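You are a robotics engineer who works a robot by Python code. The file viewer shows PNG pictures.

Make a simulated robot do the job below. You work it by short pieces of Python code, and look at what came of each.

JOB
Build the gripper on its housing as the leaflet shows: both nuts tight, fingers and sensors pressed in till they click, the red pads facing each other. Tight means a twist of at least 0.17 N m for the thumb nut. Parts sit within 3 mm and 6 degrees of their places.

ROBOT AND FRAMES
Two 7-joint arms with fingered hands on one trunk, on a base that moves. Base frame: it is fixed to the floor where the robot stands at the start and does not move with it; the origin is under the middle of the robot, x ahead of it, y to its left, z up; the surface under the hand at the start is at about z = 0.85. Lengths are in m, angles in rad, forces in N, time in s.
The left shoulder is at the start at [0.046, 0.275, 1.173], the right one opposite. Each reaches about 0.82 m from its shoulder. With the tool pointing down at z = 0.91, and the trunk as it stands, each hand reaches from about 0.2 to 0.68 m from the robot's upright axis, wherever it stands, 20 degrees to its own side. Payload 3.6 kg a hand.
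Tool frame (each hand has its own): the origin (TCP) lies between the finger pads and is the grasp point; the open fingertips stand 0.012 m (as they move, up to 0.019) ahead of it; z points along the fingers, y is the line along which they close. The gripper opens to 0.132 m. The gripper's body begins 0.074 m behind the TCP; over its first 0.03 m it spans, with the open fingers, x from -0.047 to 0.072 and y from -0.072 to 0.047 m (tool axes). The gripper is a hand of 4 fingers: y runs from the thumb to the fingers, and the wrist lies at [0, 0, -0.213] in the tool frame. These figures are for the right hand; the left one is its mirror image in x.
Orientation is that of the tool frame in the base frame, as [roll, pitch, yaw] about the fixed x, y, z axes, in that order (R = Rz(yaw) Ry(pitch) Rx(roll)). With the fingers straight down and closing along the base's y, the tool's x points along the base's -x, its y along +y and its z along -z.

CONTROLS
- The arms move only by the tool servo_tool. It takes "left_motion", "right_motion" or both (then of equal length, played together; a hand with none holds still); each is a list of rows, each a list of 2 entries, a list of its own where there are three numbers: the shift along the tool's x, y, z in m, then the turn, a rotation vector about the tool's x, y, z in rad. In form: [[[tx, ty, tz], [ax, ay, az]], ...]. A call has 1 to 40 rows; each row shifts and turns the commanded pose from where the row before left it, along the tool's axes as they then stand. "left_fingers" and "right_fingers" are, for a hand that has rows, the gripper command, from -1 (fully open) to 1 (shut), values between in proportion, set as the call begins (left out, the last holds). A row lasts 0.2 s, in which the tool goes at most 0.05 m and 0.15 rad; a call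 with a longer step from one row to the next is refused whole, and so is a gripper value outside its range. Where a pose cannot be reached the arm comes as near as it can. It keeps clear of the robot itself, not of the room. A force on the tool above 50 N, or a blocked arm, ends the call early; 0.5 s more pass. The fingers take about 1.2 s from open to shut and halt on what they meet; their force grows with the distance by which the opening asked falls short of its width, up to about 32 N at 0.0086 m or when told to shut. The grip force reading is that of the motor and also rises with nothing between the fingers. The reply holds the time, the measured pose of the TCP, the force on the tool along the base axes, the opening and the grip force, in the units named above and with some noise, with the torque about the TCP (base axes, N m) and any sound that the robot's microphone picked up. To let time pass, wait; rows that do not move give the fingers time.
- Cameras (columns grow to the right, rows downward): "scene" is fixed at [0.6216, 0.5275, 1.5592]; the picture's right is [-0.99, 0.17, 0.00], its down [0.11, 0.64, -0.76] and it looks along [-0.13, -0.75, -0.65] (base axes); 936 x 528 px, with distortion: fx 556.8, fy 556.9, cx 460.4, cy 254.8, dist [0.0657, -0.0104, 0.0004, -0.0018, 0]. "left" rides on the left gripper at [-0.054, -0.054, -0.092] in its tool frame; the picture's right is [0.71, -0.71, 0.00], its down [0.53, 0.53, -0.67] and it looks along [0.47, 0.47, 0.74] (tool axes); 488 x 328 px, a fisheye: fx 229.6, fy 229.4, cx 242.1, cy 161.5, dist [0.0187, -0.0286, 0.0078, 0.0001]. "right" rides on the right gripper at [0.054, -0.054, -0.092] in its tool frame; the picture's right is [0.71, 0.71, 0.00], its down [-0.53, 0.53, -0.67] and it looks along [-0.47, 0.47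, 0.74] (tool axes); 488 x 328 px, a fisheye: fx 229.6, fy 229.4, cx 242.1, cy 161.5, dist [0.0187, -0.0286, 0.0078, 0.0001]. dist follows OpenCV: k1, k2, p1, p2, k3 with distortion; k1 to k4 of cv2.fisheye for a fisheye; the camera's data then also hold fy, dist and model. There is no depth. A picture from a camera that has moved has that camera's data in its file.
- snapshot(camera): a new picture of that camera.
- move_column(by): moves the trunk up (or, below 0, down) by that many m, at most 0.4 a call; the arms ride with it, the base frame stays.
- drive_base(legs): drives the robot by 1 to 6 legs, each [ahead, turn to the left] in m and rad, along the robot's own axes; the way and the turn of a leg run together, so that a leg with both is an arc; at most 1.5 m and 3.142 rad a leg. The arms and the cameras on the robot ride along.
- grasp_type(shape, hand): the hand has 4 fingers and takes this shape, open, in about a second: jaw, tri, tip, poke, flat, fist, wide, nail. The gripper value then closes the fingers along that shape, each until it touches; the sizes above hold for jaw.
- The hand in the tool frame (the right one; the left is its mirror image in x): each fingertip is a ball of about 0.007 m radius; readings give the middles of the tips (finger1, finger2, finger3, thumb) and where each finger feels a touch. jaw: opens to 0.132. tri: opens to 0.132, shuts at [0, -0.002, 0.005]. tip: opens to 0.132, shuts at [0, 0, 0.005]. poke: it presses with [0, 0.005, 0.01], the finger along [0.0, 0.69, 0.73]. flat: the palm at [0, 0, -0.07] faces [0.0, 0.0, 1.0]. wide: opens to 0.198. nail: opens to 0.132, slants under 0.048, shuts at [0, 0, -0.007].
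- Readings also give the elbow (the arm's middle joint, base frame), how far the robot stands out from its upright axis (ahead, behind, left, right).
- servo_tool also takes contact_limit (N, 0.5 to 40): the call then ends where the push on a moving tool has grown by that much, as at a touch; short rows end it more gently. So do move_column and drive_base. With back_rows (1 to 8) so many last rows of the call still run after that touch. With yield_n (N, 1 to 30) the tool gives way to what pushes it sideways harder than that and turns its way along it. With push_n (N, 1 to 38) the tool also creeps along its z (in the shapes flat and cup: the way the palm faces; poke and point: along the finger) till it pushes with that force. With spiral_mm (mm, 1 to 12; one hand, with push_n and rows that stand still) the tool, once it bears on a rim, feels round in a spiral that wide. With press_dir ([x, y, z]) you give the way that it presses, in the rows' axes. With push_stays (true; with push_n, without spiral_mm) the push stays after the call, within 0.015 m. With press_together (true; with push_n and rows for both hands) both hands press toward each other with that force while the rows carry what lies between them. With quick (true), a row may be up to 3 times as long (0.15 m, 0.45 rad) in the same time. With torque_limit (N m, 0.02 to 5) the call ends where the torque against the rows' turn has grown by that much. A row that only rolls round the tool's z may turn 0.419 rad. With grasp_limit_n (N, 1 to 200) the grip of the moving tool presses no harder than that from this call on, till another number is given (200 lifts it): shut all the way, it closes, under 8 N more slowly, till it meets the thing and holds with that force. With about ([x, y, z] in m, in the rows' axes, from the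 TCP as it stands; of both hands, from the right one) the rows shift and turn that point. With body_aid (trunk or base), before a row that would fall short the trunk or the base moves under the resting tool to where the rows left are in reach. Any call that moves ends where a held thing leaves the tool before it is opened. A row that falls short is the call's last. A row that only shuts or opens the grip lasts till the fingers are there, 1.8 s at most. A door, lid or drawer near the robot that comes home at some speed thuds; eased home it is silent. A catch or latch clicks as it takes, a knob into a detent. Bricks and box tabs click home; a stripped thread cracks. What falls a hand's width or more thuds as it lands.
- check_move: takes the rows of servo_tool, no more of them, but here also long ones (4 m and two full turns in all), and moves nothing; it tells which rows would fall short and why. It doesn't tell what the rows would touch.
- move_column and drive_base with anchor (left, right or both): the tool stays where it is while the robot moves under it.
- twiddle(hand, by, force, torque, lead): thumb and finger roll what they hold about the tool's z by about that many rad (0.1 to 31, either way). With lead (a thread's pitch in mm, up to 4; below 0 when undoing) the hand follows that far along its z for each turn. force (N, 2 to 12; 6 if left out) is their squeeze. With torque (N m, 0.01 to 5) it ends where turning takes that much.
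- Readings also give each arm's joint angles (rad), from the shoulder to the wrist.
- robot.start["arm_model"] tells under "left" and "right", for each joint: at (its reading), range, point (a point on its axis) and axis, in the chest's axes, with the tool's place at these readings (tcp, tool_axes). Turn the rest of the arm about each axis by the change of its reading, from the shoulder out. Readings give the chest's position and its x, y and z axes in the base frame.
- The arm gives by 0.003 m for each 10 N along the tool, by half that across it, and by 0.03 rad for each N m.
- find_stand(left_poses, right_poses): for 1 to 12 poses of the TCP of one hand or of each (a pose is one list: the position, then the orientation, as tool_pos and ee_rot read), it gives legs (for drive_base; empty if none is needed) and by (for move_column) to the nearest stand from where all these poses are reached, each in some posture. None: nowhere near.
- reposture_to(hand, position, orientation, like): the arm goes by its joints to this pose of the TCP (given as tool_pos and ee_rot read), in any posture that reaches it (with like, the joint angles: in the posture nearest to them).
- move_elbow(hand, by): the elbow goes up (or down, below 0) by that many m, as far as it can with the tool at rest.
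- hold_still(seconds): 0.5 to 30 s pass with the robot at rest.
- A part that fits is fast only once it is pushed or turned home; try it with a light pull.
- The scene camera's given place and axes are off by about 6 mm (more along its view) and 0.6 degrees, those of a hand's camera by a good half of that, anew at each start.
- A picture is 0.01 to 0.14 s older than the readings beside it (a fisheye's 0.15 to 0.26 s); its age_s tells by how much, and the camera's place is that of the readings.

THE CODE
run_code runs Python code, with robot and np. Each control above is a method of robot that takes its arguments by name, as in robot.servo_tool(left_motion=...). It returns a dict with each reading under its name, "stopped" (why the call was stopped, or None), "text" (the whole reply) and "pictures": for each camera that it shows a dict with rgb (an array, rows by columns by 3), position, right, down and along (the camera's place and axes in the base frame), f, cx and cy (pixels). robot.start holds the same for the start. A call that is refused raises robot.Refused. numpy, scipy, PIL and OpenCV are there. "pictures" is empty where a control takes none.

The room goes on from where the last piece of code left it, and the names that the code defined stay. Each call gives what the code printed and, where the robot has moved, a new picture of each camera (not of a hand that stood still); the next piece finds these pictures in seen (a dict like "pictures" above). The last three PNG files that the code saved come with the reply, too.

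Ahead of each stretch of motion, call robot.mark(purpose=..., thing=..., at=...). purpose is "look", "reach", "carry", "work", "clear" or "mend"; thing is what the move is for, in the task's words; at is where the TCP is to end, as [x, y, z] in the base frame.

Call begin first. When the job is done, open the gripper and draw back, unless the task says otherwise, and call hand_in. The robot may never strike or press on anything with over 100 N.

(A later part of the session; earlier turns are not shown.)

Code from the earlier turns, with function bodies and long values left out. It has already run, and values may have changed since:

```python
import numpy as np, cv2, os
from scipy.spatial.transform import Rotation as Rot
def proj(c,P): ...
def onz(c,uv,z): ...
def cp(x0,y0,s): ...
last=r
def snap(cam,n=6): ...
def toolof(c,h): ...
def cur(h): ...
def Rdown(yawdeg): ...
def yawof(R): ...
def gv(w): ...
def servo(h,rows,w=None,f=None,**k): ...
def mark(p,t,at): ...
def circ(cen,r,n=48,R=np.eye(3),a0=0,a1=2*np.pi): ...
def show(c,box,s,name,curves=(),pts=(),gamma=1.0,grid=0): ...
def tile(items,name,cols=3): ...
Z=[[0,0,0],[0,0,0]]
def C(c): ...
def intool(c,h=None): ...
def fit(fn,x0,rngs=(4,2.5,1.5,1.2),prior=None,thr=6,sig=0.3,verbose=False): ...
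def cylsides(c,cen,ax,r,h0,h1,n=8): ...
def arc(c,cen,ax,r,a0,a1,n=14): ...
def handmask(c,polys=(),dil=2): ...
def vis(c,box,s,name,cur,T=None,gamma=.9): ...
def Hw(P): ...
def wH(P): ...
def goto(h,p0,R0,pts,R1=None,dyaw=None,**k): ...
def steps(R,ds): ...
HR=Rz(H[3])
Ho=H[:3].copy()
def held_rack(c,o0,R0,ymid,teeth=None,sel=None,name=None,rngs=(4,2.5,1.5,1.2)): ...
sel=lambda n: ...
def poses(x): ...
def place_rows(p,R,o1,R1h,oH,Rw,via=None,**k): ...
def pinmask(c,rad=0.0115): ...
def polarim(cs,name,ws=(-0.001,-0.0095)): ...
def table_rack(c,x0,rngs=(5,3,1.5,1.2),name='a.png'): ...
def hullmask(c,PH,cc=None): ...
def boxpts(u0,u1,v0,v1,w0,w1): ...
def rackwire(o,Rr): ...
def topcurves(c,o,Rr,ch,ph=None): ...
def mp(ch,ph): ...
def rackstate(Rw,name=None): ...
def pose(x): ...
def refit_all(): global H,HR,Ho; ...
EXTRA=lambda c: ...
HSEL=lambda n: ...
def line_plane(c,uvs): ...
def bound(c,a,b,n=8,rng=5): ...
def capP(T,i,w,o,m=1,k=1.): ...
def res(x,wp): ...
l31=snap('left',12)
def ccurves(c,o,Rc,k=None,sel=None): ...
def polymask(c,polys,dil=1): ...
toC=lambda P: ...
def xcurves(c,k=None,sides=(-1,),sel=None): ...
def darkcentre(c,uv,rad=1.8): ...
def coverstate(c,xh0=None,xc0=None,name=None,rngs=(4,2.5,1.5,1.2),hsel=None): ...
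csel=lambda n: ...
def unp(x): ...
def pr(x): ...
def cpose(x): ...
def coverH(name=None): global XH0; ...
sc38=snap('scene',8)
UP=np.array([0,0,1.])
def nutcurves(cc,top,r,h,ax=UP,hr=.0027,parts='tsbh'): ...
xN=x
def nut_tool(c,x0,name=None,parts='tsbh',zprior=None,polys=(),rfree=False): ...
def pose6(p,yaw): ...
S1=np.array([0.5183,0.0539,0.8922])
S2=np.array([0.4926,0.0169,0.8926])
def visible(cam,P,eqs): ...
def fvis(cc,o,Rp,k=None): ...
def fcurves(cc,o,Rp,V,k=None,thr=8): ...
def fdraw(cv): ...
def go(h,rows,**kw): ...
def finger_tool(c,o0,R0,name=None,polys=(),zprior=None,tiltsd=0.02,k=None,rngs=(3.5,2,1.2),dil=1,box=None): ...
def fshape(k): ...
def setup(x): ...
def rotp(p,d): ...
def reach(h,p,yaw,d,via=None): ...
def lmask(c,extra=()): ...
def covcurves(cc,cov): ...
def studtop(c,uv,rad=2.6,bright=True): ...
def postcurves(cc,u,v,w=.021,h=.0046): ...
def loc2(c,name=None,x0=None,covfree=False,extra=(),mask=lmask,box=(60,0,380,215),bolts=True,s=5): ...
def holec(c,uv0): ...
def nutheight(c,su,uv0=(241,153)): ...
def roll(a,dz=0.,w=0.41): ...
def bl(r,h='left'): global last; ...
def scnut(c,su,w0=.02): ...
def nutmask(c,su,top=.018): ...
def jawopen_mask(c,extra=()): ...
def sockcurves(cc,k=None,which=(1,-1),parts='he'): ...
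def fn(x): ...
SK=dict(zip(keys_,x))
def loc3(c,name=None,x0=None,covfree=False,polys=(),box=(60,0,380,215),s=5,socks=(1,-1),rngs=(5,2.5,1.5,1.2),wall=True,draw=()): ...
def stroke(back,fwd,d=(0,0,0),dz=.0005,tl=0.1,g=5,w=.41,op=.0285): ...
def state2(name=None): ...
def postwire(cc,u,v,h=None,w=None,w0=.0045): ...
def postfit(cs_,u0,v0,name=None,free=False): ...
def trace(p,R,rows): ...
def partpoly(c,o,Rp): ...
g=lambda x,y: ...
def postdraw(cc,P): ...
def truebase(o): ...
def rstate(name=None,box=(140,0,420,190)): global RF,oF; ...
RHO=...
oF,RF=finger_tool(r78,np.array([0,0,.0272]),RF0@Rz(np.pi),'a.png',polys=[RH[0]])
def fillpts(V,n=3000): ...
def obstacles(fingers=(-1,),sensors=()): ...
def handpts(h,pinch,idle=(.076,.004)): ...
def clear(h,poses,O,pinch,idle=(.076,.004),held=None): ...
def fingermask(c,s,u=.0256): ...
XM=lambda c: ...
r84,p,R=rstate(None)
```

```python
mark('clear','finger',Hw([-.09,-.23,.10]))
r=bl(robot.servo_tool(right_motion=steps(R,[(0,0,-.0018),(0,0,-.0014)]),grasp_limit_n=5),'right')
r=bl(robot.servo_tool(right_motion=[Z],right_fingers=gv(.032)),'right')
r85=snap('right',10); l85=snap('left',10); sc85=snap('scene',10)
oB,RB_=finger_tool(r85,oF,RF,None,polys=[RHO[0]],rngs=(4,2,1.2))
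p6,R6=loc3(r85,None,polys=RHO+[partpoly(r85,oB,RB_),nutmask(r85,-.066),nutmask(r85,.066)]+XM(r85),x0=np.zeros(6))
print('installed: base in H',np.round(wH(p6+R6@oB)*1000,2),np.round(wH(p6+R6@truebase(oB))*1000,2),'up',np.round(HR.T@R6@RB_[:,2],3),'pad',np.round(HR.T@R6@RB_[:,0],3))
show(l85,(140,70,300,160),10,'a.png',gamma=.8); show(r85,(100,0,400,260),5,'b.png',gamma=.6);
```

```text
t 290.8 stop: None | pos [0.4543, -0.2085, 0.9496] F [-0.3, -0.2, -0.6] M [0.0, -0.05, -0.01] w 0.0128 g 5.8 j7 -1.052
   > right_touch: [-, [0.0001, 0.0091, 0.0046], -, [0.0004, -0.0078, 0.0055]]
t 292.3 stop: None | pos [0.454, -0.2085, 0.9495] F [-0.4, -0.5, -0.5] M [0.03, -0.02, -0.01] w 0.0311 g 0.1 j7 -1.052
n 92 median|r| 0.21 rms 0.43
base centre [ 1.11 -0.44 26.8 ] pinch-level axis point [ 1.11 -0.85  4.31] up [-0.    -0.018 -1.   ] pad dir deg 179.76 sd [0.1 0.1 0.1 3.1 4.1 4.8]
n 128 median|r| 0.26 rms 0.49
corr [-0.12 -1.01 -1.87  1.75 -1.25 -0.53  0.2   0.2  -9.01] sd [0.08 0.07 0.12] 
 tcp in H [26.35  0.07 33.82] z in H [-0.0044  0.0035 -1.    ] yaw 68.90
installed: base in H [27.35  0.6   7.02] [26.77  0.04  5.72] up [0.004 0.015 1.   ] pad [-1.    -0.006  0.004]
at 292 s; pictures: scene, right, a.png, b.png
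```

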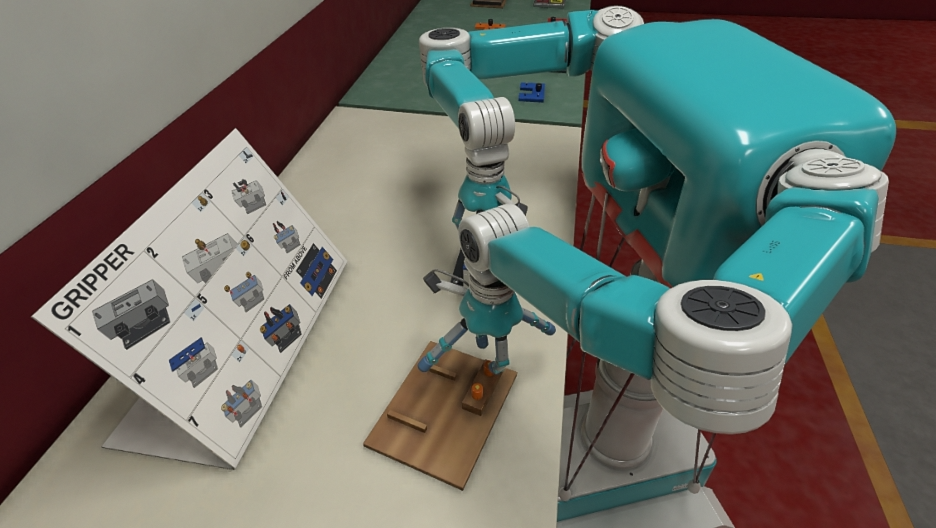

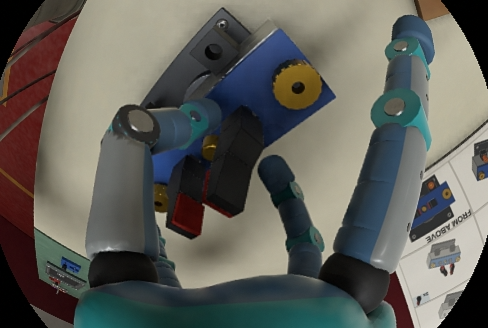

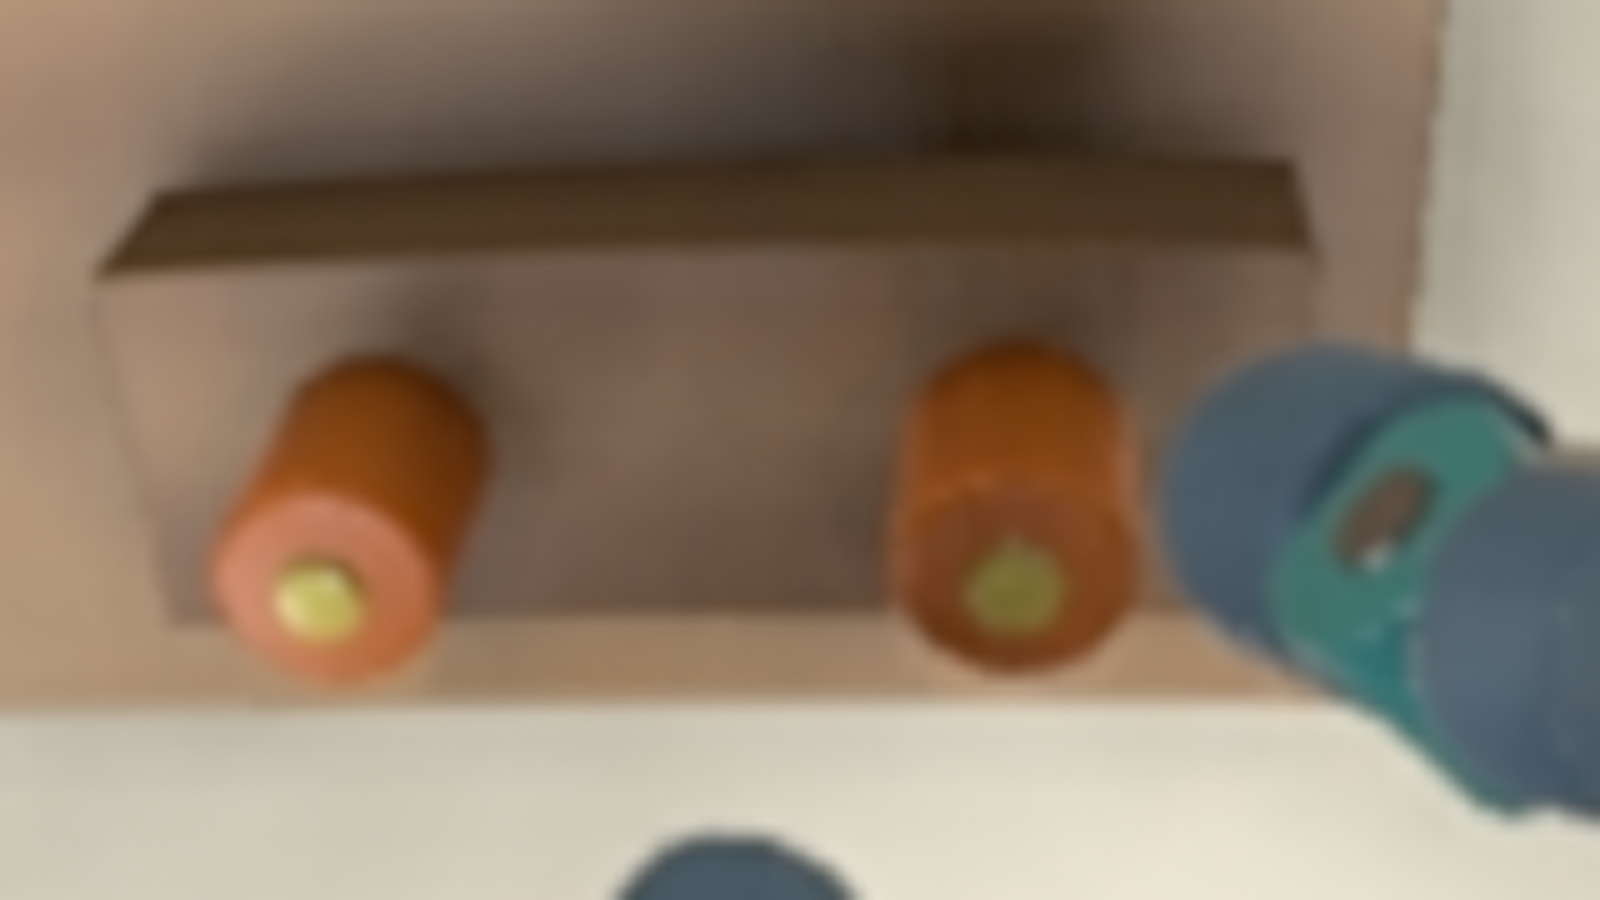

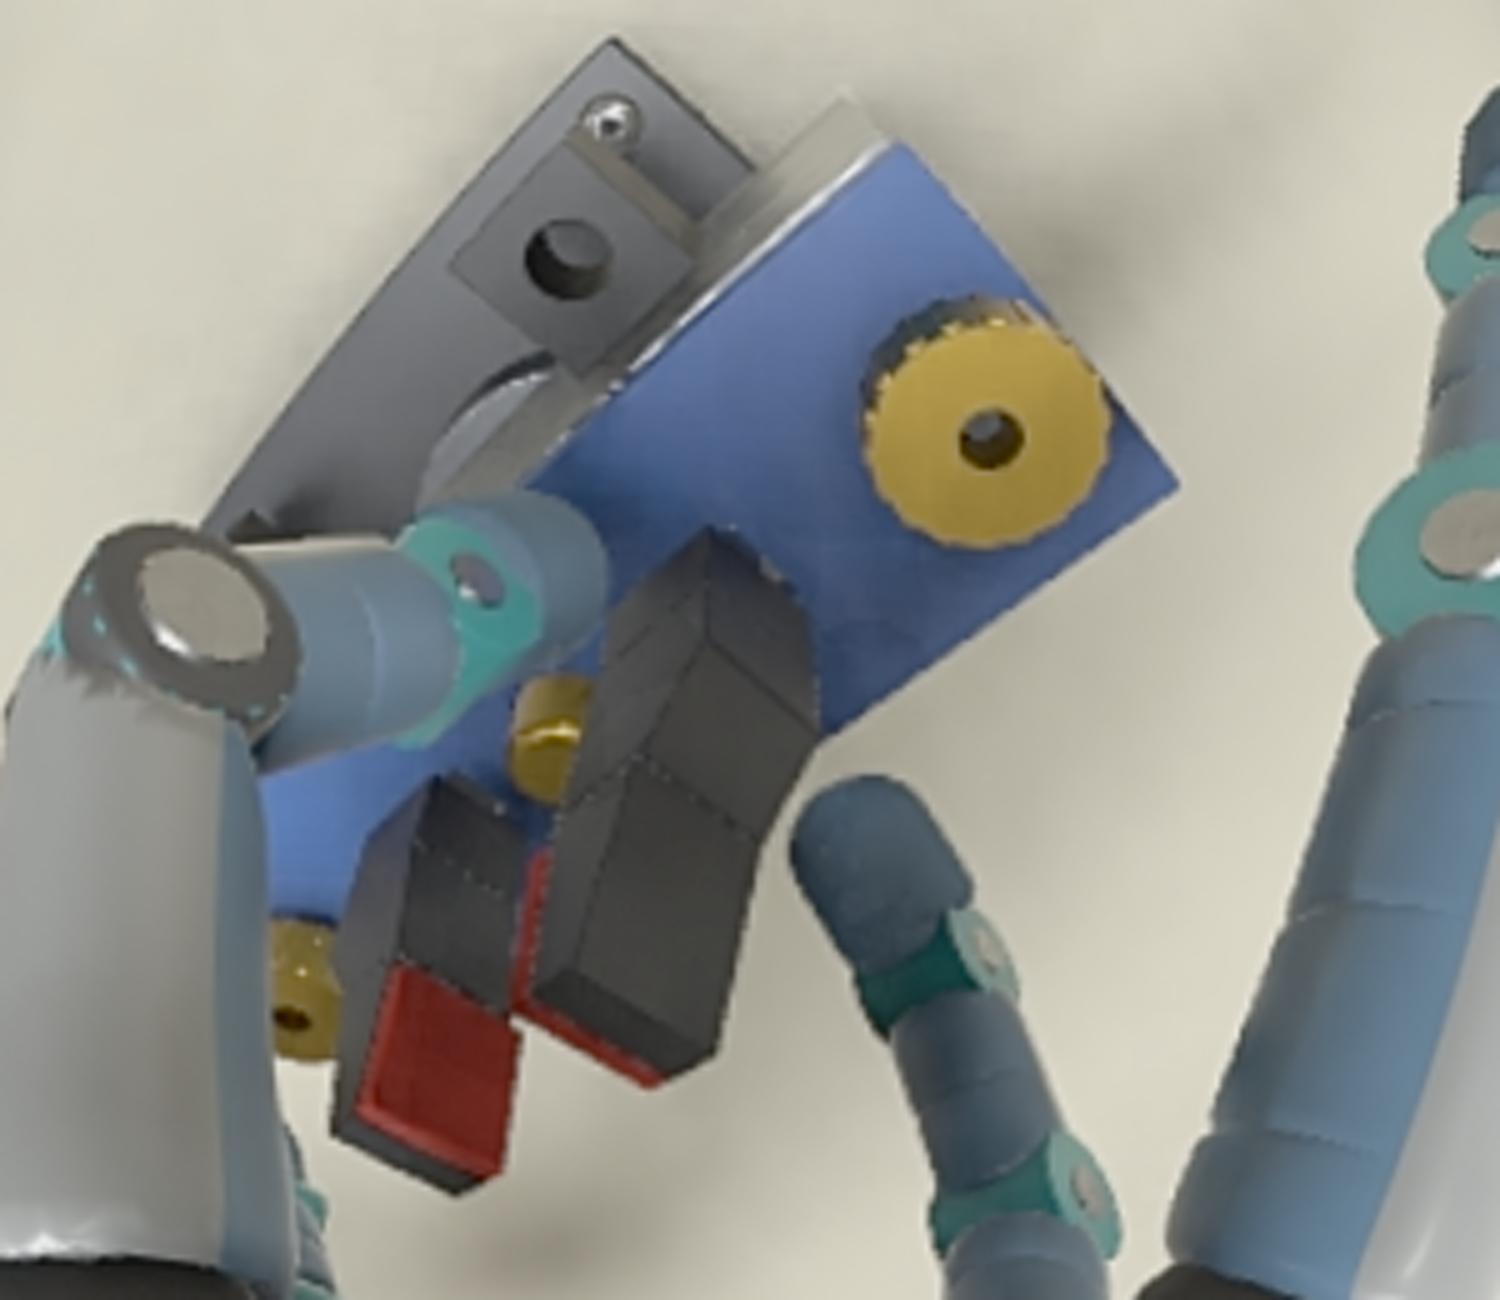

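```python
def sencurves(cc,top,r,h,ax=UP,lr=.003,lh=.0015,parts='tsbl'):
    out=[]
    if 't' in parts: out.append((proj(cc,arc(cc,top,ax,r,95,265,16)),dict(thr=6)))
    if 'n' in parts: out.append((proj(cc,arc(cc,top,ax,r,-70,70,10)),dict(thr=8,w=.5)))
    if 's' in parts: out+=[(proj(cc,s_),dict(thr=6)) for s_ in cylsides(cc,top,ax,r,-h+.001,-.001,9)]
    if 'b' in parts: out.append((proj(cc,arc(cc,top-ax*h,ax,r,-75,75,12)),dict(thr=5)))
    if 'l' in parts: out.append((proj(cc,arc(cc,top+ax*lh,ax,lr,70,290,10)),dict(thr=6,rng=1.5,w=.6)))
    return out
views=[(sc38,[0,1]),(l31,[0]),(l85,[0,1])]
for c,_ in views: c.pop('mask',None)
handmask(l85,[],dil=1); handmask(l31,[],dil=1)
def cams(x):
    out=[]
    for i,(c,ns) in enumerate(views):
        cc=C(c)
        if i: cc['position']=cc['position']+x[9+3*(i-1):12+3*(i-1)]
        out.append(cc)
    return out
def fn(x): return [(c,uv,o) for (c,ns),cc in zip(views,cams(x)) for k in ns for uv,o in sencurves(cc,np.r_[x[2*k:2*k+2],x[4]],x[5],x[6],UP,x[7],x[8],'tnsbl')]
x0=np.r_[S1[:2],S2[:2],.891,.0078,.0195,.003,.0012,xN[10:13],-.001,.001,0]
x,sd,T=fit(fn,x0,rngs=(3,2,1.2),prior=lambda x:np.r_[(x[9:]-x0[9:])/0.001,(x[7:9]-x0[7:9])/.001],verbose=True); print(np.round(x*1000,1),np.round(sd*1000,2))
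items=[]
for (c,ns),cc in zip(views,cams(x)):
    for k in ns:
        top=np.r_[x[2*k:2*k+2],x[4]]; uv=proj(cc,top-UP*.009)
        items.append((c,(int(uv[0])-22,int(uv[1])-22,int(uv[0])+22,int(uv[1])+22),11,[u for u,o in sencurves(cc,top,x[5],x[6],UP,x[7],x[8],'tnsbl')],(),.7))
tile(items,'a.png',3); xS=x
p,R=toolof(l85,'left'); p=p+x[12:15]; print('sensor top in tool',R.T@(np.r_[x[2:4],x[4]]-p)*1000,yawof(R)); print(last['left_fingertips'])
```

```text
n 306 median|r| 0.16 rms 0.43
[518.2  54.  492.6  17.3 890.6   7.6  17.7   2.7   2.1  -0.8   0.7  -1.7  -0.9   0.7   0.1] [0.12 0.44 0.15 0.49 0.62 0.04 0.15 0.09 0.24 0.55 0.58 0.65 0.17 0.59 0.59]
sensor top in tool [ 1.1341  1.0572 27.0988] 190.2253098928385
[[-0.0967, 0.0003, -0.0102], [-0.0001, 0.021, 0.0048], [0.0959, -0.0001, -0.0105], [-0.0005, -0.0211, 0.0049]]
at 292 s; pictures: a.png
```

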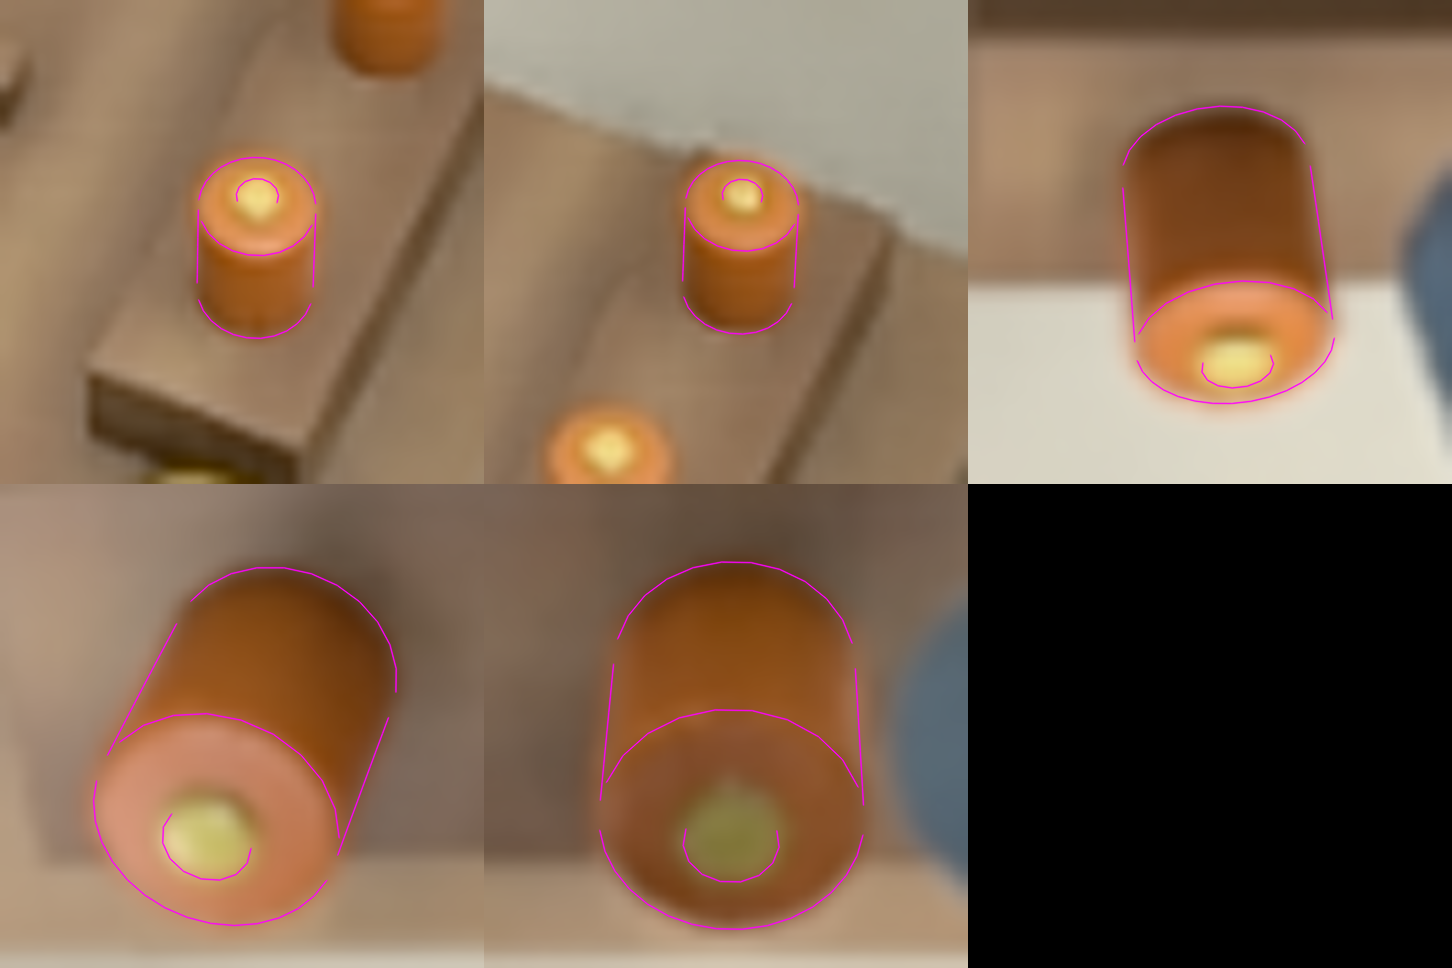

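```python
SR,SH,SLR,SLH=xS[5],xS[6],xS[7],xS[8]
O2=obstacles(fingers=(-1,1))
for s in (-1,1):
    for w in (0.,.0015):
        for idle in ((.075,.004),(.082,.001),(.096,-.009)):
            print(s,w,idle,end=': '); clear('left',[(Hw([s*.04,.038,w]),Rdown(338.8))],O2,.0125,idle)
pL,RL=cur('left')
for s in (-1,1):
    tg=Hw([s*.04,.038,0.]); rows=goto('left',pL,RL,[pL+[0,0,.05],tg+[0,0,.08],tg],Rdown(338.8),dyaw=338.8-yawof(RL))
    print(len(rows),robot.check_move(left_motion=rows)['text'].split('\n')[0][:200])
```

```text
-1 0.0 (0.075, 0.004): idle1/housing -3.4@0  idle1/finger-1 2.0@0  pinch-1/housing 2.8@0  pinch1/housing 2.8@0  pinch-1/sock-1 4.5@0  pinch1/sock-1 4.5@0  palm/finger-1 9.5@0
-1 0.0 (0.082, 0.001): pinch-1/housing 2.8@0  pinch1/housing 2.8@0  idle1/housing 3.3@0  pinch-1/sock-1 4.5@0  pinch1/sock-1 4.5@0  idle1/finger-1 5.2@0  palm/finger-1 9.5@0
-1 0.0 (0.096, -0.009): pinch-1/housing 2.8@0  pinch1/housing 2.8@0  pinch-1/sock-1 4.5@0  pinch1/sock-1 4.5@0  palm/finger-1 9.5@0  idle1/finger-1 9.8@0  pinch1/nut-1 16.6@0
-1 0.0015 (0.075, 0.004): idle1/housing -2.6@0  idle1/finger-1 2.6@0  pinch-1/housing 2.8@0  pinch1/housing 2.8@0  pinch-1/sock-1 5.9@0  pinch1/sock-1 5.9@0  palm/finger-1 11.0@0
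-1 0.0015 (0.082, 0.001): pinch-1/housing 2.8@0  pinch1/housing 2.8@0  idle1/housing 4.0@0  pinch-1/sock-1 5.9@0  pinch1/sock-1 5.9@0  idle1/finger-1 6.0@0  palm/finger-1 11.0@0
-1 0.0015 (0.096, -0.009): pinch-1/housing 2.8@0  pinch1/housing 2.8@0  pinch-1/sock-1 5.9@0  pinch1/sock-1 5.9@0  idle1/finger-1 10.2@0  palm/finger-1 11.0@0  pinch1/nut-1 16.6@0
1 0.0 (0.075, 0.004): idle1/housing -3.4@0  idle1/finger1 2.0@0  pinch-1/housing 2.8@0  pinch1/housing 2.8@0  pinch-1/sock1 4.5@0  pinch1/sock1 4.5@0  palm/finger1 9.5@0
1 0.0 (0.082, 0.001): pinch-1/housing 2.8@0  pinch1/housing 2.8@0  idle1/housing 3.2@0  pinch-1/sock1 4.5@0  pinch1/sock1 4.5@0  idle1/finger1 5.2@0  palm/finger1 9.5@0
1 0.0 (0.096, -0.009): pinch-1/housing 2.8@0  pinch1/housing 2.8@0  pinch-1/sock1 4.5@0  pinch1/sock1 4.5@0  palm/finger1 9.5@0  idle1/finger1 9.7@0  pinch-1/nut1 16.6@0
1 0.0015 (0.075, 0.004): idle1/housing -2.7@0  idle1/finger1 2.6@0  pinch1/housing 2.8@0  pinch-1/housing 2.8@0  pinch-1/sock1 5.9@0  pinch1/sock1 5.9@0  palm/finger1 11.0@0
1 0.0015 (0.082, 0.001): pinch1/housing 2.8@0  pinch-1/housing 2.8@0  idle1/housing 3.9@0  pinch-1/sock1 5.9@0  pinch1/sock1 5.9@0  idle1/finger1 6.0@0  palm/finger1 11.0@0
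1 0.0015 (0.096, -0.009): pinch1/housing 2.8@0  pinch-1/housing 2.8@0  pinch-1/sock1 5.9@0  pinch1/sock1 5.9@0  idle1/finger1 10.1@0  palm/finger1 11.0@0  pinch-1/nut1 16.6@0
24 left hand would fall short: row 12, 13, 14, 15, 16, 17, 18, 19, 20, 21 (row 12: the arm would meet the other arm; short by 0.004 m and 0.035 rad; the last pose is in reach with the trunk moved by -0.1
24 left hand would fall short: row 15, 16, 17, 18, 19, 20, 21, 22 (row 15: the arm would meet the other arm; short by 0.006 m and 0.052 rad; the last pose is in reach with the trunk moved by -0.25 m; wit
at 292 s; pictures: scene
```

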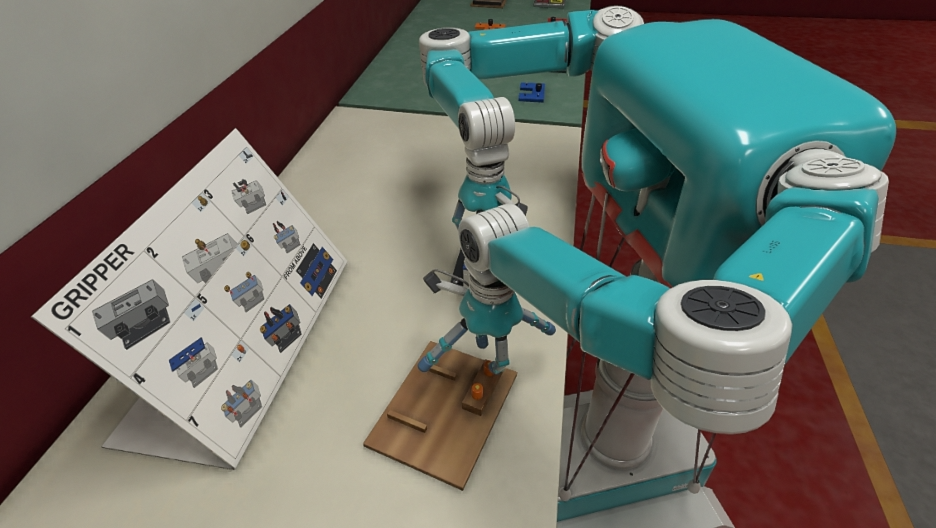

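```python
cs=C(sc38); fs=cp(355,330,8)
print('rails',[np.round(onz(cs,fs(*q),.8655),3) for q in ((530,262),(805,362),(275,655),(570,778))])
TILT=Rot.from_rotvec([0,np.radians(5),0]).as_matrix()
clear('left',[(Hw([-.04,.038,.0005]),Rdown(338.8)@TILT)],O2,.0125,(.075,.004))
SEN=[np.r_[xS[0:2],xS[4]],np.r_[xS[2:4],xS[4]]]
pL,RL=toolof(l85,'left'); pL=pL+xS[12:15]; pR,RR=r85['p'],r85['R']
R1=Rdown(190.2)@TILT; tgL=SEN[1]-UP*.0045-R1@[0,0,.005]
print('idle tips',tgL+R1@[-.08,0,.003],tgL+R1@[-.096,0,-.009])
N=14
rowsR=goto('right',pR,RR,[pR+[0,0,.065],Hw([-.09,-.23,.11])],Rdown(68.8),rnd=.02,n=N)
rowsL=goto('left',pL,RL,[tgL],R1,n=7)+[Z]*(N-7)
clear('right',trace(pR,RR,rowsR),O2,.0225,(.095,-.008)); print(max(np.linalg.norm(r_[0]) for r_ in rowsR))
t=robot.check_move(left_motion=rowsL,right_motion=rowsR)['text']; print(t)
```

```text
rails [array([ 0.59 , -0.024,  0.866]), array([0.542, 0.008, 0.866]), array([0.644, 0.054, 0.866]), array([0.596, 0.087, 0.866])]
idle1/housing -0.5@0  idle1/finger-1 1.9@0  pinch1/housing 2.4@0  pinch-1/housing 2.4@0  pinch-1/sock-1 5.0@0  pinch1/sock-1 5.0@0  palm/finger-1 13.4@0
idle tips [0.5712 0.0314 0.8811] [0.5879 0.0344 0.8917]
pinch1/finger1 7.2@0  pinch-1/finger1 7.3@0  idle-1/finger-1 20.7@0  idle-1/nut-1 25.0@0  pinch1/housing 26.4@0  pinch-1/housing 26.5@0  pinch-1/finger-1 30.2@4
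0.02651253972013739
every row is in reach
left fingertips at the last pose, as now bent (base frame): [[0.589, 0.034, 0.893], [0.489, 0.037, 0.887], [0.4, 0.0, 0.91], [0.497, -0.004, 0.887]]
right fingertips at the last pose, as now bent (base frame): [[0.662, -0.312, 1.034], [0.649, -0.409, 1.02], [0.593, -0.489, 1.035], [0.606, -0.392, 1.021]]
at 292 s; pictures: scene
```

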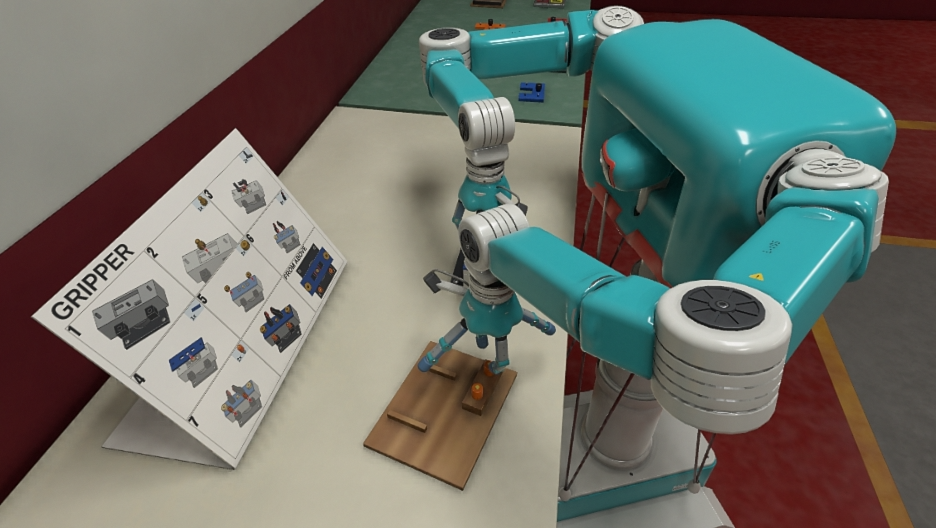

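```python
mark('reach','sensor',tgL)
r=robot.servo_tool(left_motion=rowsL,right_motion=rowsR); bl(r,'left'); bl(r,'right')
def sensor_tool(c,top0,ax0,name=None,polys=(),zprior=None,tiltsd=.02,parts='tnsbl',rngs=(4,2.5,1.5,1.2),auto=True):
    ct=intool(c); (handmask if auto else polymask)(c,polys,dil=1)
    def ax(x): a=ax0+np.r_[x[3:5],0]; return a/np.linalg.norm(a)
    fn=lambda x:[(c,uv,o) for uv,o in sencurves(ct,x[:3],SR,SH,ax(x),SLR,SLH,parts)]
    x,sd,T=fit(fn,np.r_[top0,0,0],rngs=rngs,prior=lambda x:np.r_[x[3:5]/tiltsd,(x[:3]-top0)/.004,((x[2]-zprior[0])/zprior[1] if zprior else 0)],verbose=True); a=ax(x)
    print('top',np.round(x[:3]*1000,2),'axis at pinch level',np.round((x[:3]+a*(.005-x[2])/a[2])*1000,2),'up',np.round(a,3),'sd',np.round(sd*1000,2))
    if name:
        uv=proj(ct,x[:3]-a*.008).astype(int); vis(c,(uv[0]-45,uv[1]-45,uv[0]+45,uv[1]+45),11,name,[u for _,u,_ in fn(x)],T,gamma=.7)
    return x[:3],a
l86=snap('left',10); p,R=toolof(l86,'left'); print(p,R.T@(SEN[1]-p)*1000,last['left_fingertips'])
sT,sA=sensor_tool(l86,R.T@(SEN[1]-p),R.T@UP,'a.png',tiltsd=.002)
sensor_tool(l86,sT,R.T@UP,None,tiltsd=.002,zprior=((R.T@(SEN[1]-p))[2],.0002));
```

```text
t 295.5 stop: None | pos [0.4936, 0.0164, 0.8907] F [-1.2, -0.4, 0.6] M [-0.02, 0.0, -0.05] w 0.0283 g 0.0 j7 -0.236
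t 295.5 stop: None | pos [0.6283, -0.403, 1.0281] F [-0.1, 1.1, 0.3] M [0.02, 0.0, 0.01] w 0.0311 g 0.1 j7 -1.834
[0.4939 0.0167 0.8914] [1.0539 0.7598 0.8643] [[-0.0967, 0.0003, -0.0102], [-0.0001, 0.021, 0.0048], [0.0959, -0.0001, -0.0105], [-0.0005, -0.0211, 0.0049]]
n 60 median|r| 0.32 rms 0.51
top [ 0.44 -0.04  0.06] axis at pinch level [ 0.01 -0.06  5.  ] up [ 0.086  0.004 -0.996] sd [0.19 0.19 0.33 1.96 1.96]
n 60 median|r| 0.36 rms 0.51
top [0.81 0.33 0.71] axis at pinch level [0.43 0.31 5.  ] up [ 0.086  0.005 -0.996] sd [0.11 0.11 0.17 1.96 1.95]
at 296 s; pictures: scene, right, left, a.png
```

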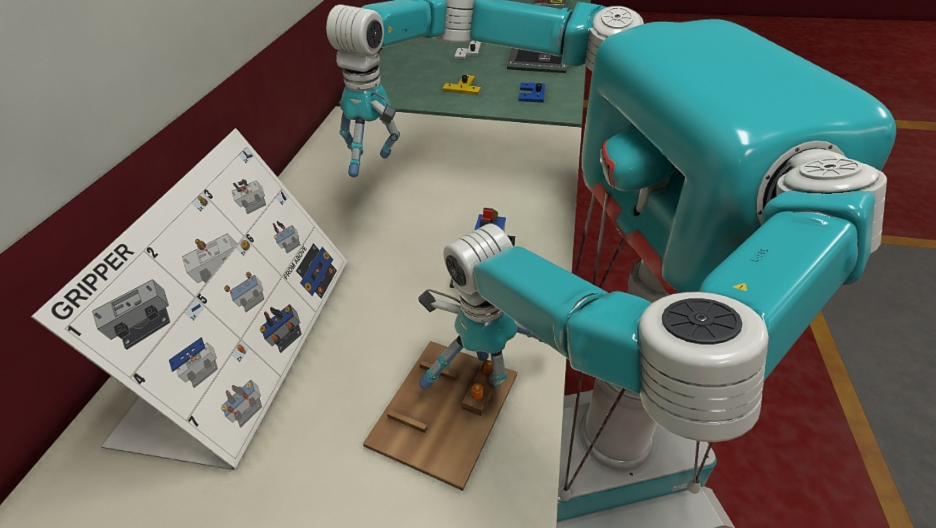

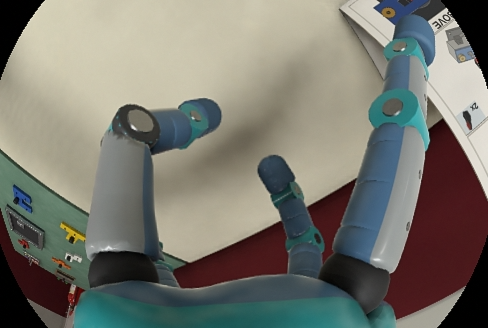

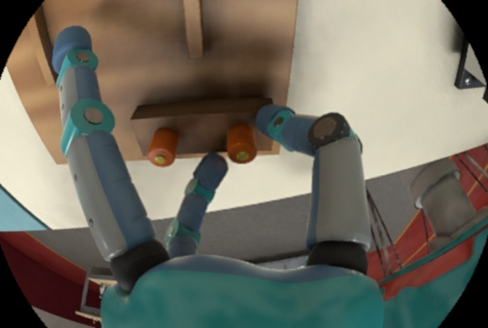

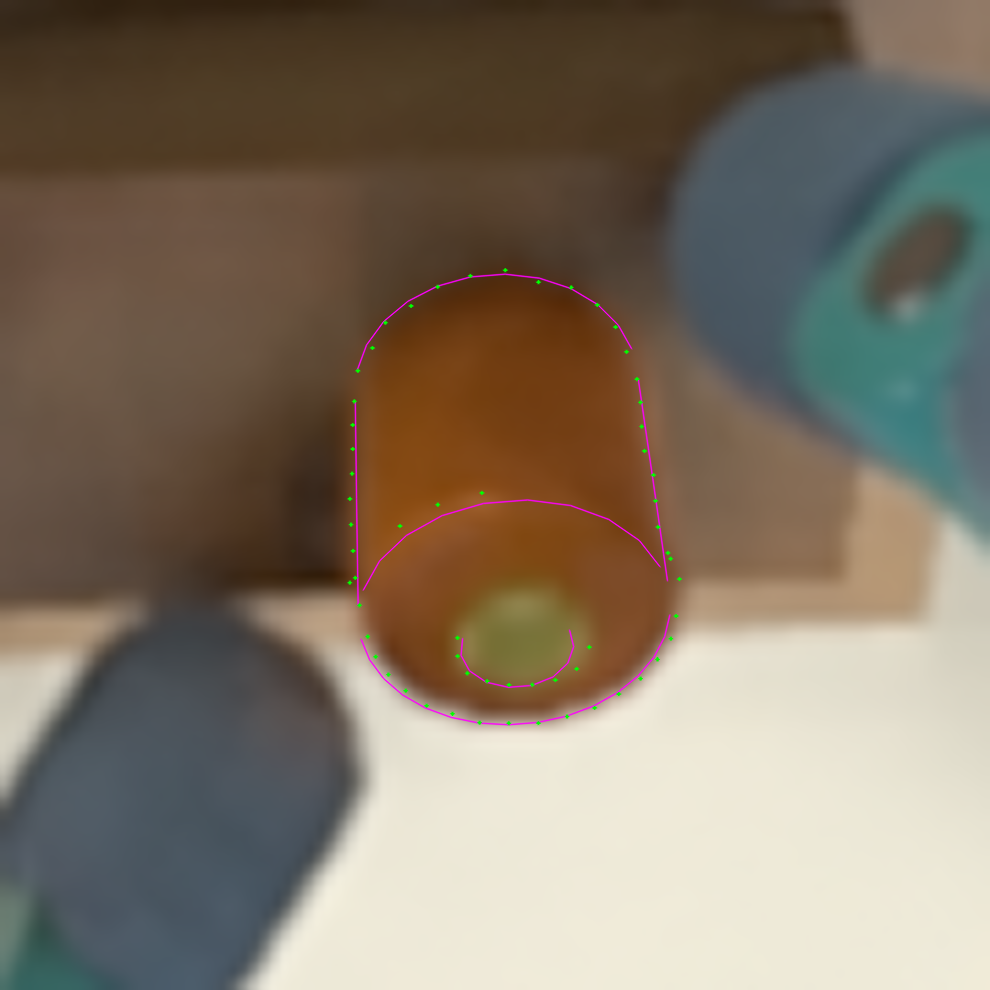

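```python
r=servo('left',[Z,Z,Z],f=1,grasp_limit_n=7)
l87=snap('left',10); sT,sA=sensor_tool(l87,sT,sA,'a.png')
```

```text
t 297.4 stopped: None | tool_pos=[0.4936, 0.0164, 0.8906] wrist_force=[-0.1, -0.3, -0.6] moment=[-0.01, 0.0, 0.02] width=0.0111 gripper_force=7.2 joint angles=[1.436, 0.949, -1.482, 1.897, -1.515, 1.342, -0.236]
   > left_touch: [-, [0.0005, 0.0071, 0.0049], -, [0.0001, -0.0069, 0.005]]
   > left joints allow a turn about the tool's z of: [2.618, -3.142]
   pose [0.4939 0.0167 0.8914] yaw 190.27 z [-0.0854 -0.01   -0.9963] tips [[-0.0837, 0.0003, 0.0004], [0.0003, 0.013, 0.005], [0.0831, 0.0002, 0.0007], [-0.0001, -0.0124, 0.0049]]
n 48 median|r| 0.3 rms 0.4
top [-1.02 -1.29 -2.59] axis at pinch level [-1.55 -0.99  5.  ] up [ 0.07  -0.04  -0.997] sd [ 0.34  0.33  0.51  9.98 10.34]
at 297 s; pictures: scene, left, a.png
```

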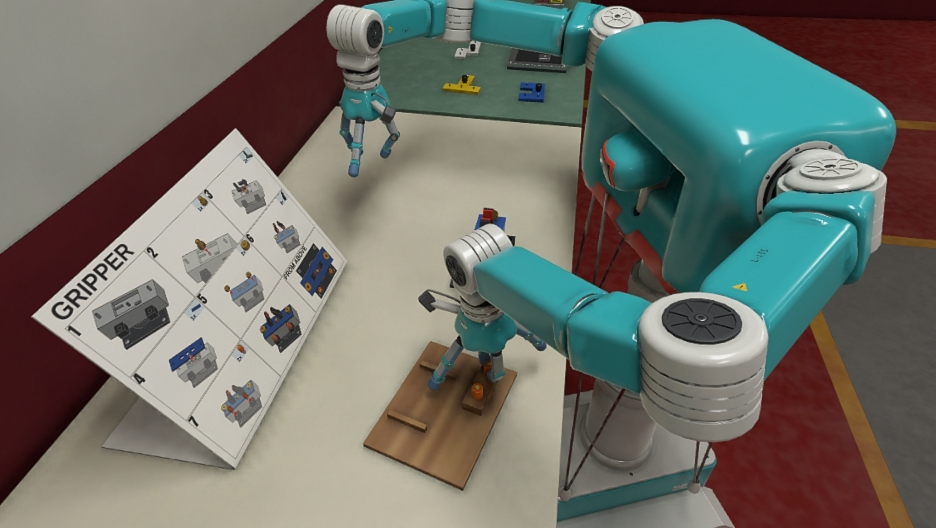

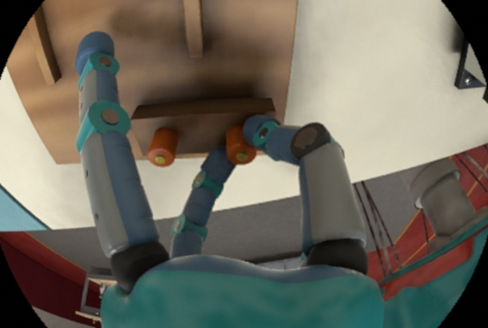

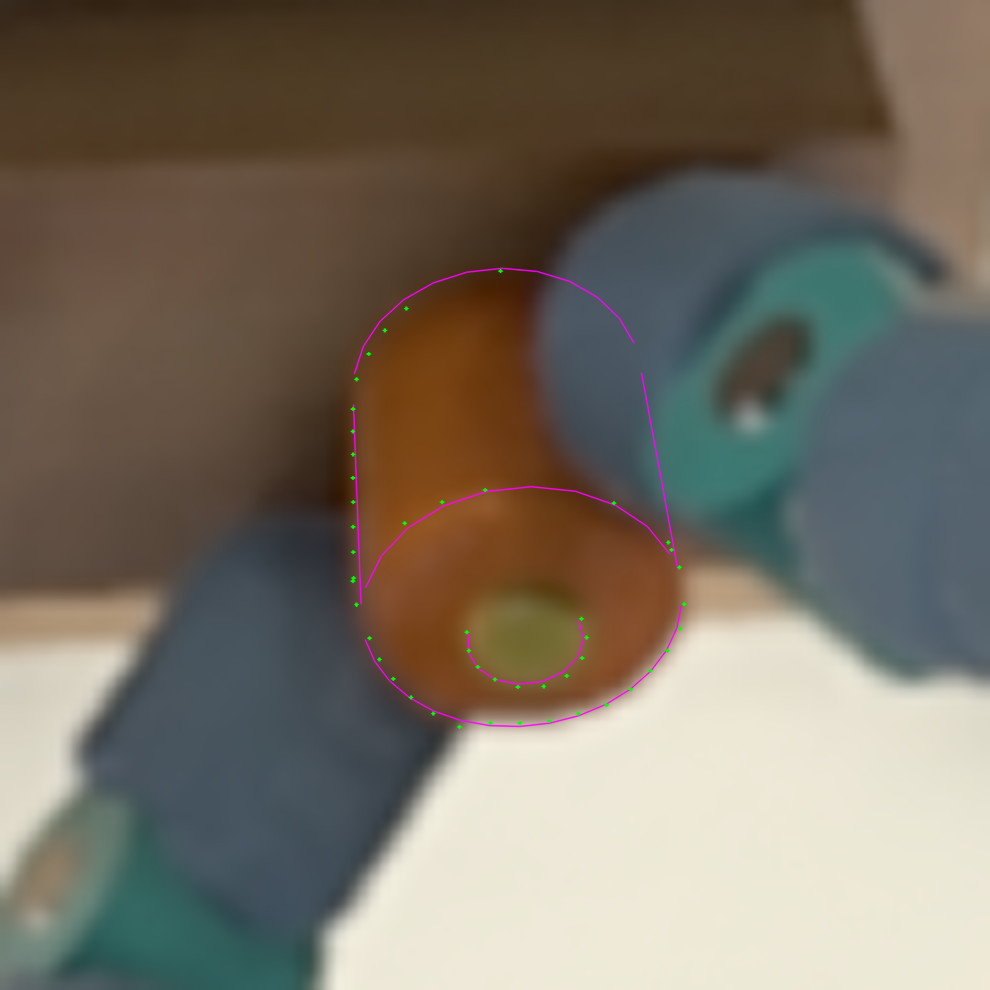

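```python
p,R=toolof(l87,'left'); sT=np.array([.0006,.0002,.0005]); sA=R.T@UP
RS=Rdown(338.8)@TILT; LB=np.array([.0011,-.0006,0])
def sockgoal(s,above): return Hw([s*SK['u'],SK['v'],SK['w']+above])+UP*SH-RS@sT
tg=sockgoal(-1,.024)+LB; print(wH(tg)*1000)
lift=steps(R,[(0,0,.003),(0,0,.006),(0,0,.009),(0,0,.012)]); p1=p+[0,0,.03]
rows=goto('left',p1,R,[p1+[0,0,.055],Hw([.06,.05,.09]),np.r_[tg[:2],Ho[2]+.088],tg],RS,dyaw=338.8-yawof(R),rnd=0.03,vmax=0.04,wmax=.14,turn=(.02,.8))
held=(np.concatenate([circ(sT-sA*h_,r_,12) for h_,r_ in ((0,.0076),(.018,.0076),(.031,.005))]),0.)
clear('left',trace(p,R,lift+rows),O2,.0125,(.081,.001),held)
for a,Ra in trace(p,R,lift+rows): print(np.round(wH(a)*1000),round(yawof(Ra)),end='; ')
print(); print(robot.check_move(left_motion=lift+rows+steps(RS,[(0,0,-.027)]))['text'])
```

```text
[-39.8618  37.3988  24.1632]
held/housing 4.4@29  pinch-1/housing 9.8@29  pinch1/housing 9.8@29  held/sock-1 10.3@29  idle1/finger-1 12.9@29  pinch1/nut-1 17.3@29  pinch-1/finger-1 19.7@27
[250.  45. -20.] 190; [250.  45. -14.] 190; [250.  45.  -5.] 190; [250.  45.   7.] 190; [250.  45.  14.] 190; [250.  45.  27.] 196; [249.  45.  43.] 204; [242.  46.  57.] 212; [227.  46.  65.] 220; [211.  46.  68.] 228; [195.  47.  70.] 236; [179.  47.  73.] 244; [163.  47.  75.] 252; [147.  48.  77.] 260; [130.  48.  80.] 268; [114.  49.  82.] 276; [98. 49. 84.] 284; [82. 49. 87.] 292; [66. 49. 88.] 300; [49. 48. 89.] 307; [33. 47. 89.] 315; [17. 45. 89.] 323; [ 1. 42. 89.] 331; [-16.  40.  88.] 339; [-31.  39.  82.] 339; [-39.  38.  68.] 339; [-40.  37.  52.] 339; [-40.  37.  38.] 339; [-40.  37.  29.] 339; [-40.  37.  24.] 339; 
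every row is in reach
left fingertips at the last pose, as now bent (base frame): [[0.318, -0.226, 0.906], [0.391, -0.269, 0.908], [0.473, -0.286, 0.921], [0.4, -0.245, 0.908]]
at 297 s; pictures: scene
```

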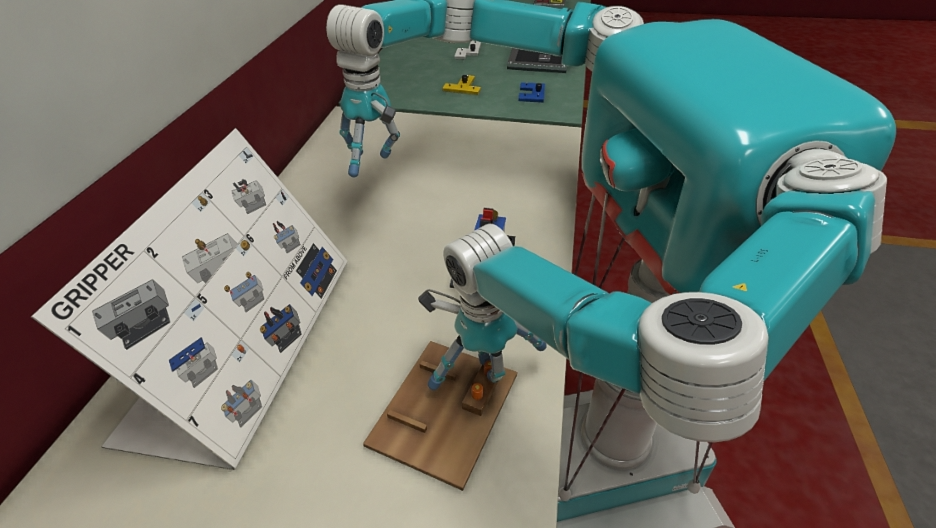

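```python
import inspect
print(len(lift), len(rows))
print(cur('left'))
```

```text
4 26
(array([0.4939, 0.0167, 0.8914]), array([[-0.9803, -0.1779, -0.0854],
       [-0.1777,  0.984 , -0.01  ],
       [ 0.0859,  0.0054, -0.9963]]))
at 297 s; pictures: none, as the robot has not moved
```

```python
print(np.round(lift,4).tolist())
mark('carry','sensor',sockgoal(-1,0))
r=go('left',lift+[Z,Z],grasp_limit_n=9)
bl(r)
```

```text
[[[0.0003, 0.0, -0.003], [0.0, 0.0, 0.0]], [[0.0005, 0.0, -0.006], [0.0, 0.0, 0.0]], [[0.0008, 0.0, -0.009], [0.0, 0.0, 0.0]], [[0.001, 0.0001, -0.012], [0.0, 0.0, 0.0]]]
t 298.8 stopped: None | tool_pos=[0.492, 0.0177, 0.9216] wrist_force=[0.1, -0.2, -0.4] moment=[0.01, -0.02, 0.03] width=0.0109 gripper_force=9.0 joint angles=[1.48, 0.981, -1.445, 1.918, -1.457, 1.389, -0.237]
   > left_touch: [-, [0.0002, 0.008, 0.0046], -, [-0.0004, -0.0071, 0.0052]]
   > left joints allow a turn about the tool's z of: [2.618, -3.316]
   pose [0.4932 0.0167 0.9213] yaw 190.23 z [-0.0843 -0.0108 -0.9964] tips [[-0.0757, -0.0003, 0.0043], [-0.0003, 0.013, 0.0051], [0.0741, -0.0006, 0.004], [-0.0001, -0.0124, 0.0049]]
t 298.8 stop: None | pos [0.492, 0.0177, 0.9216] F [0.1, -0.2, -0.4] M [0.01, -0.02, 0.03] w 0.0109 g 9.0 j7 -0.237
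   > left_touch: [-, [0.0002, 0.008, 0.0046], -, [-0.0004, -0.0071, 0.0052]]
at 299 s; pictures: scene, left
```

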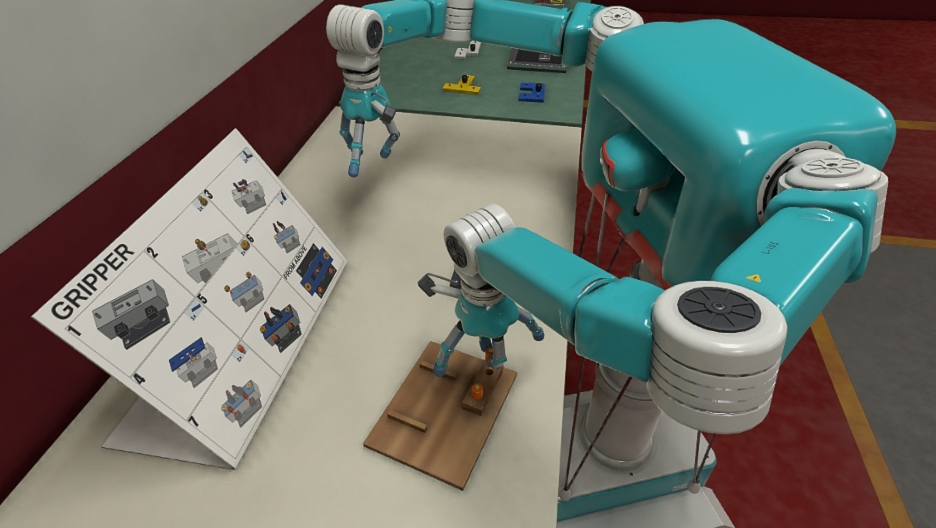

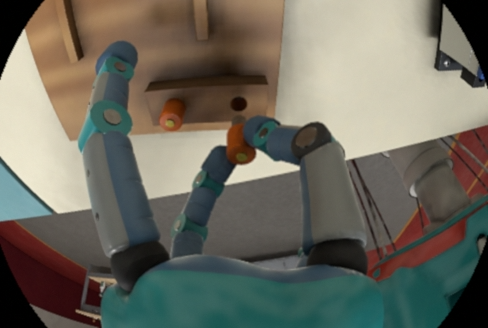

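```python
c=snap('left',8); C['s1_lift']=c
t1,a1=sensor_tool(c,sT,sA,name='a.png',zprior=(sT[2],.0007))
print(sT,sA)
show(c,(195,90,295,190),9,'b.png') if 'show' in globals() else None
```

```text
Traceback (most recent call last):
  File "code181", line 1, in <module>
    c=snap('left',8); C['s1_lift']=c
                      ~^^^^^^^^^^^
TypeError: 'function' object does not support item assignment
at 299 s; pictures: none, as the robot has not moved
```

```python
c=snap('left',8); c_s1lift=c
t1,a1=sensor_tool(c,sT,sA,name='a.png',zprior=(sT[2],.0007))
print(sT,sA)
```

```text
(c, box, s, name, curves=(), pts=(), gamma=1.0, grid=0)
n 50 median|r| 0.2 rms 0.45
top [ 0.6   0.25 -0.48] axis at pinch level [0.08 0.24 5.  ] up [ 0.095  0.001 -0.995] sd [ 0.25  0.25  0.36 10.25  9.94]
[0.0006 0.0002 0.0005] [ 0.0859  0.0054 -0.9963]
at 299 s; pictures: a.png
```

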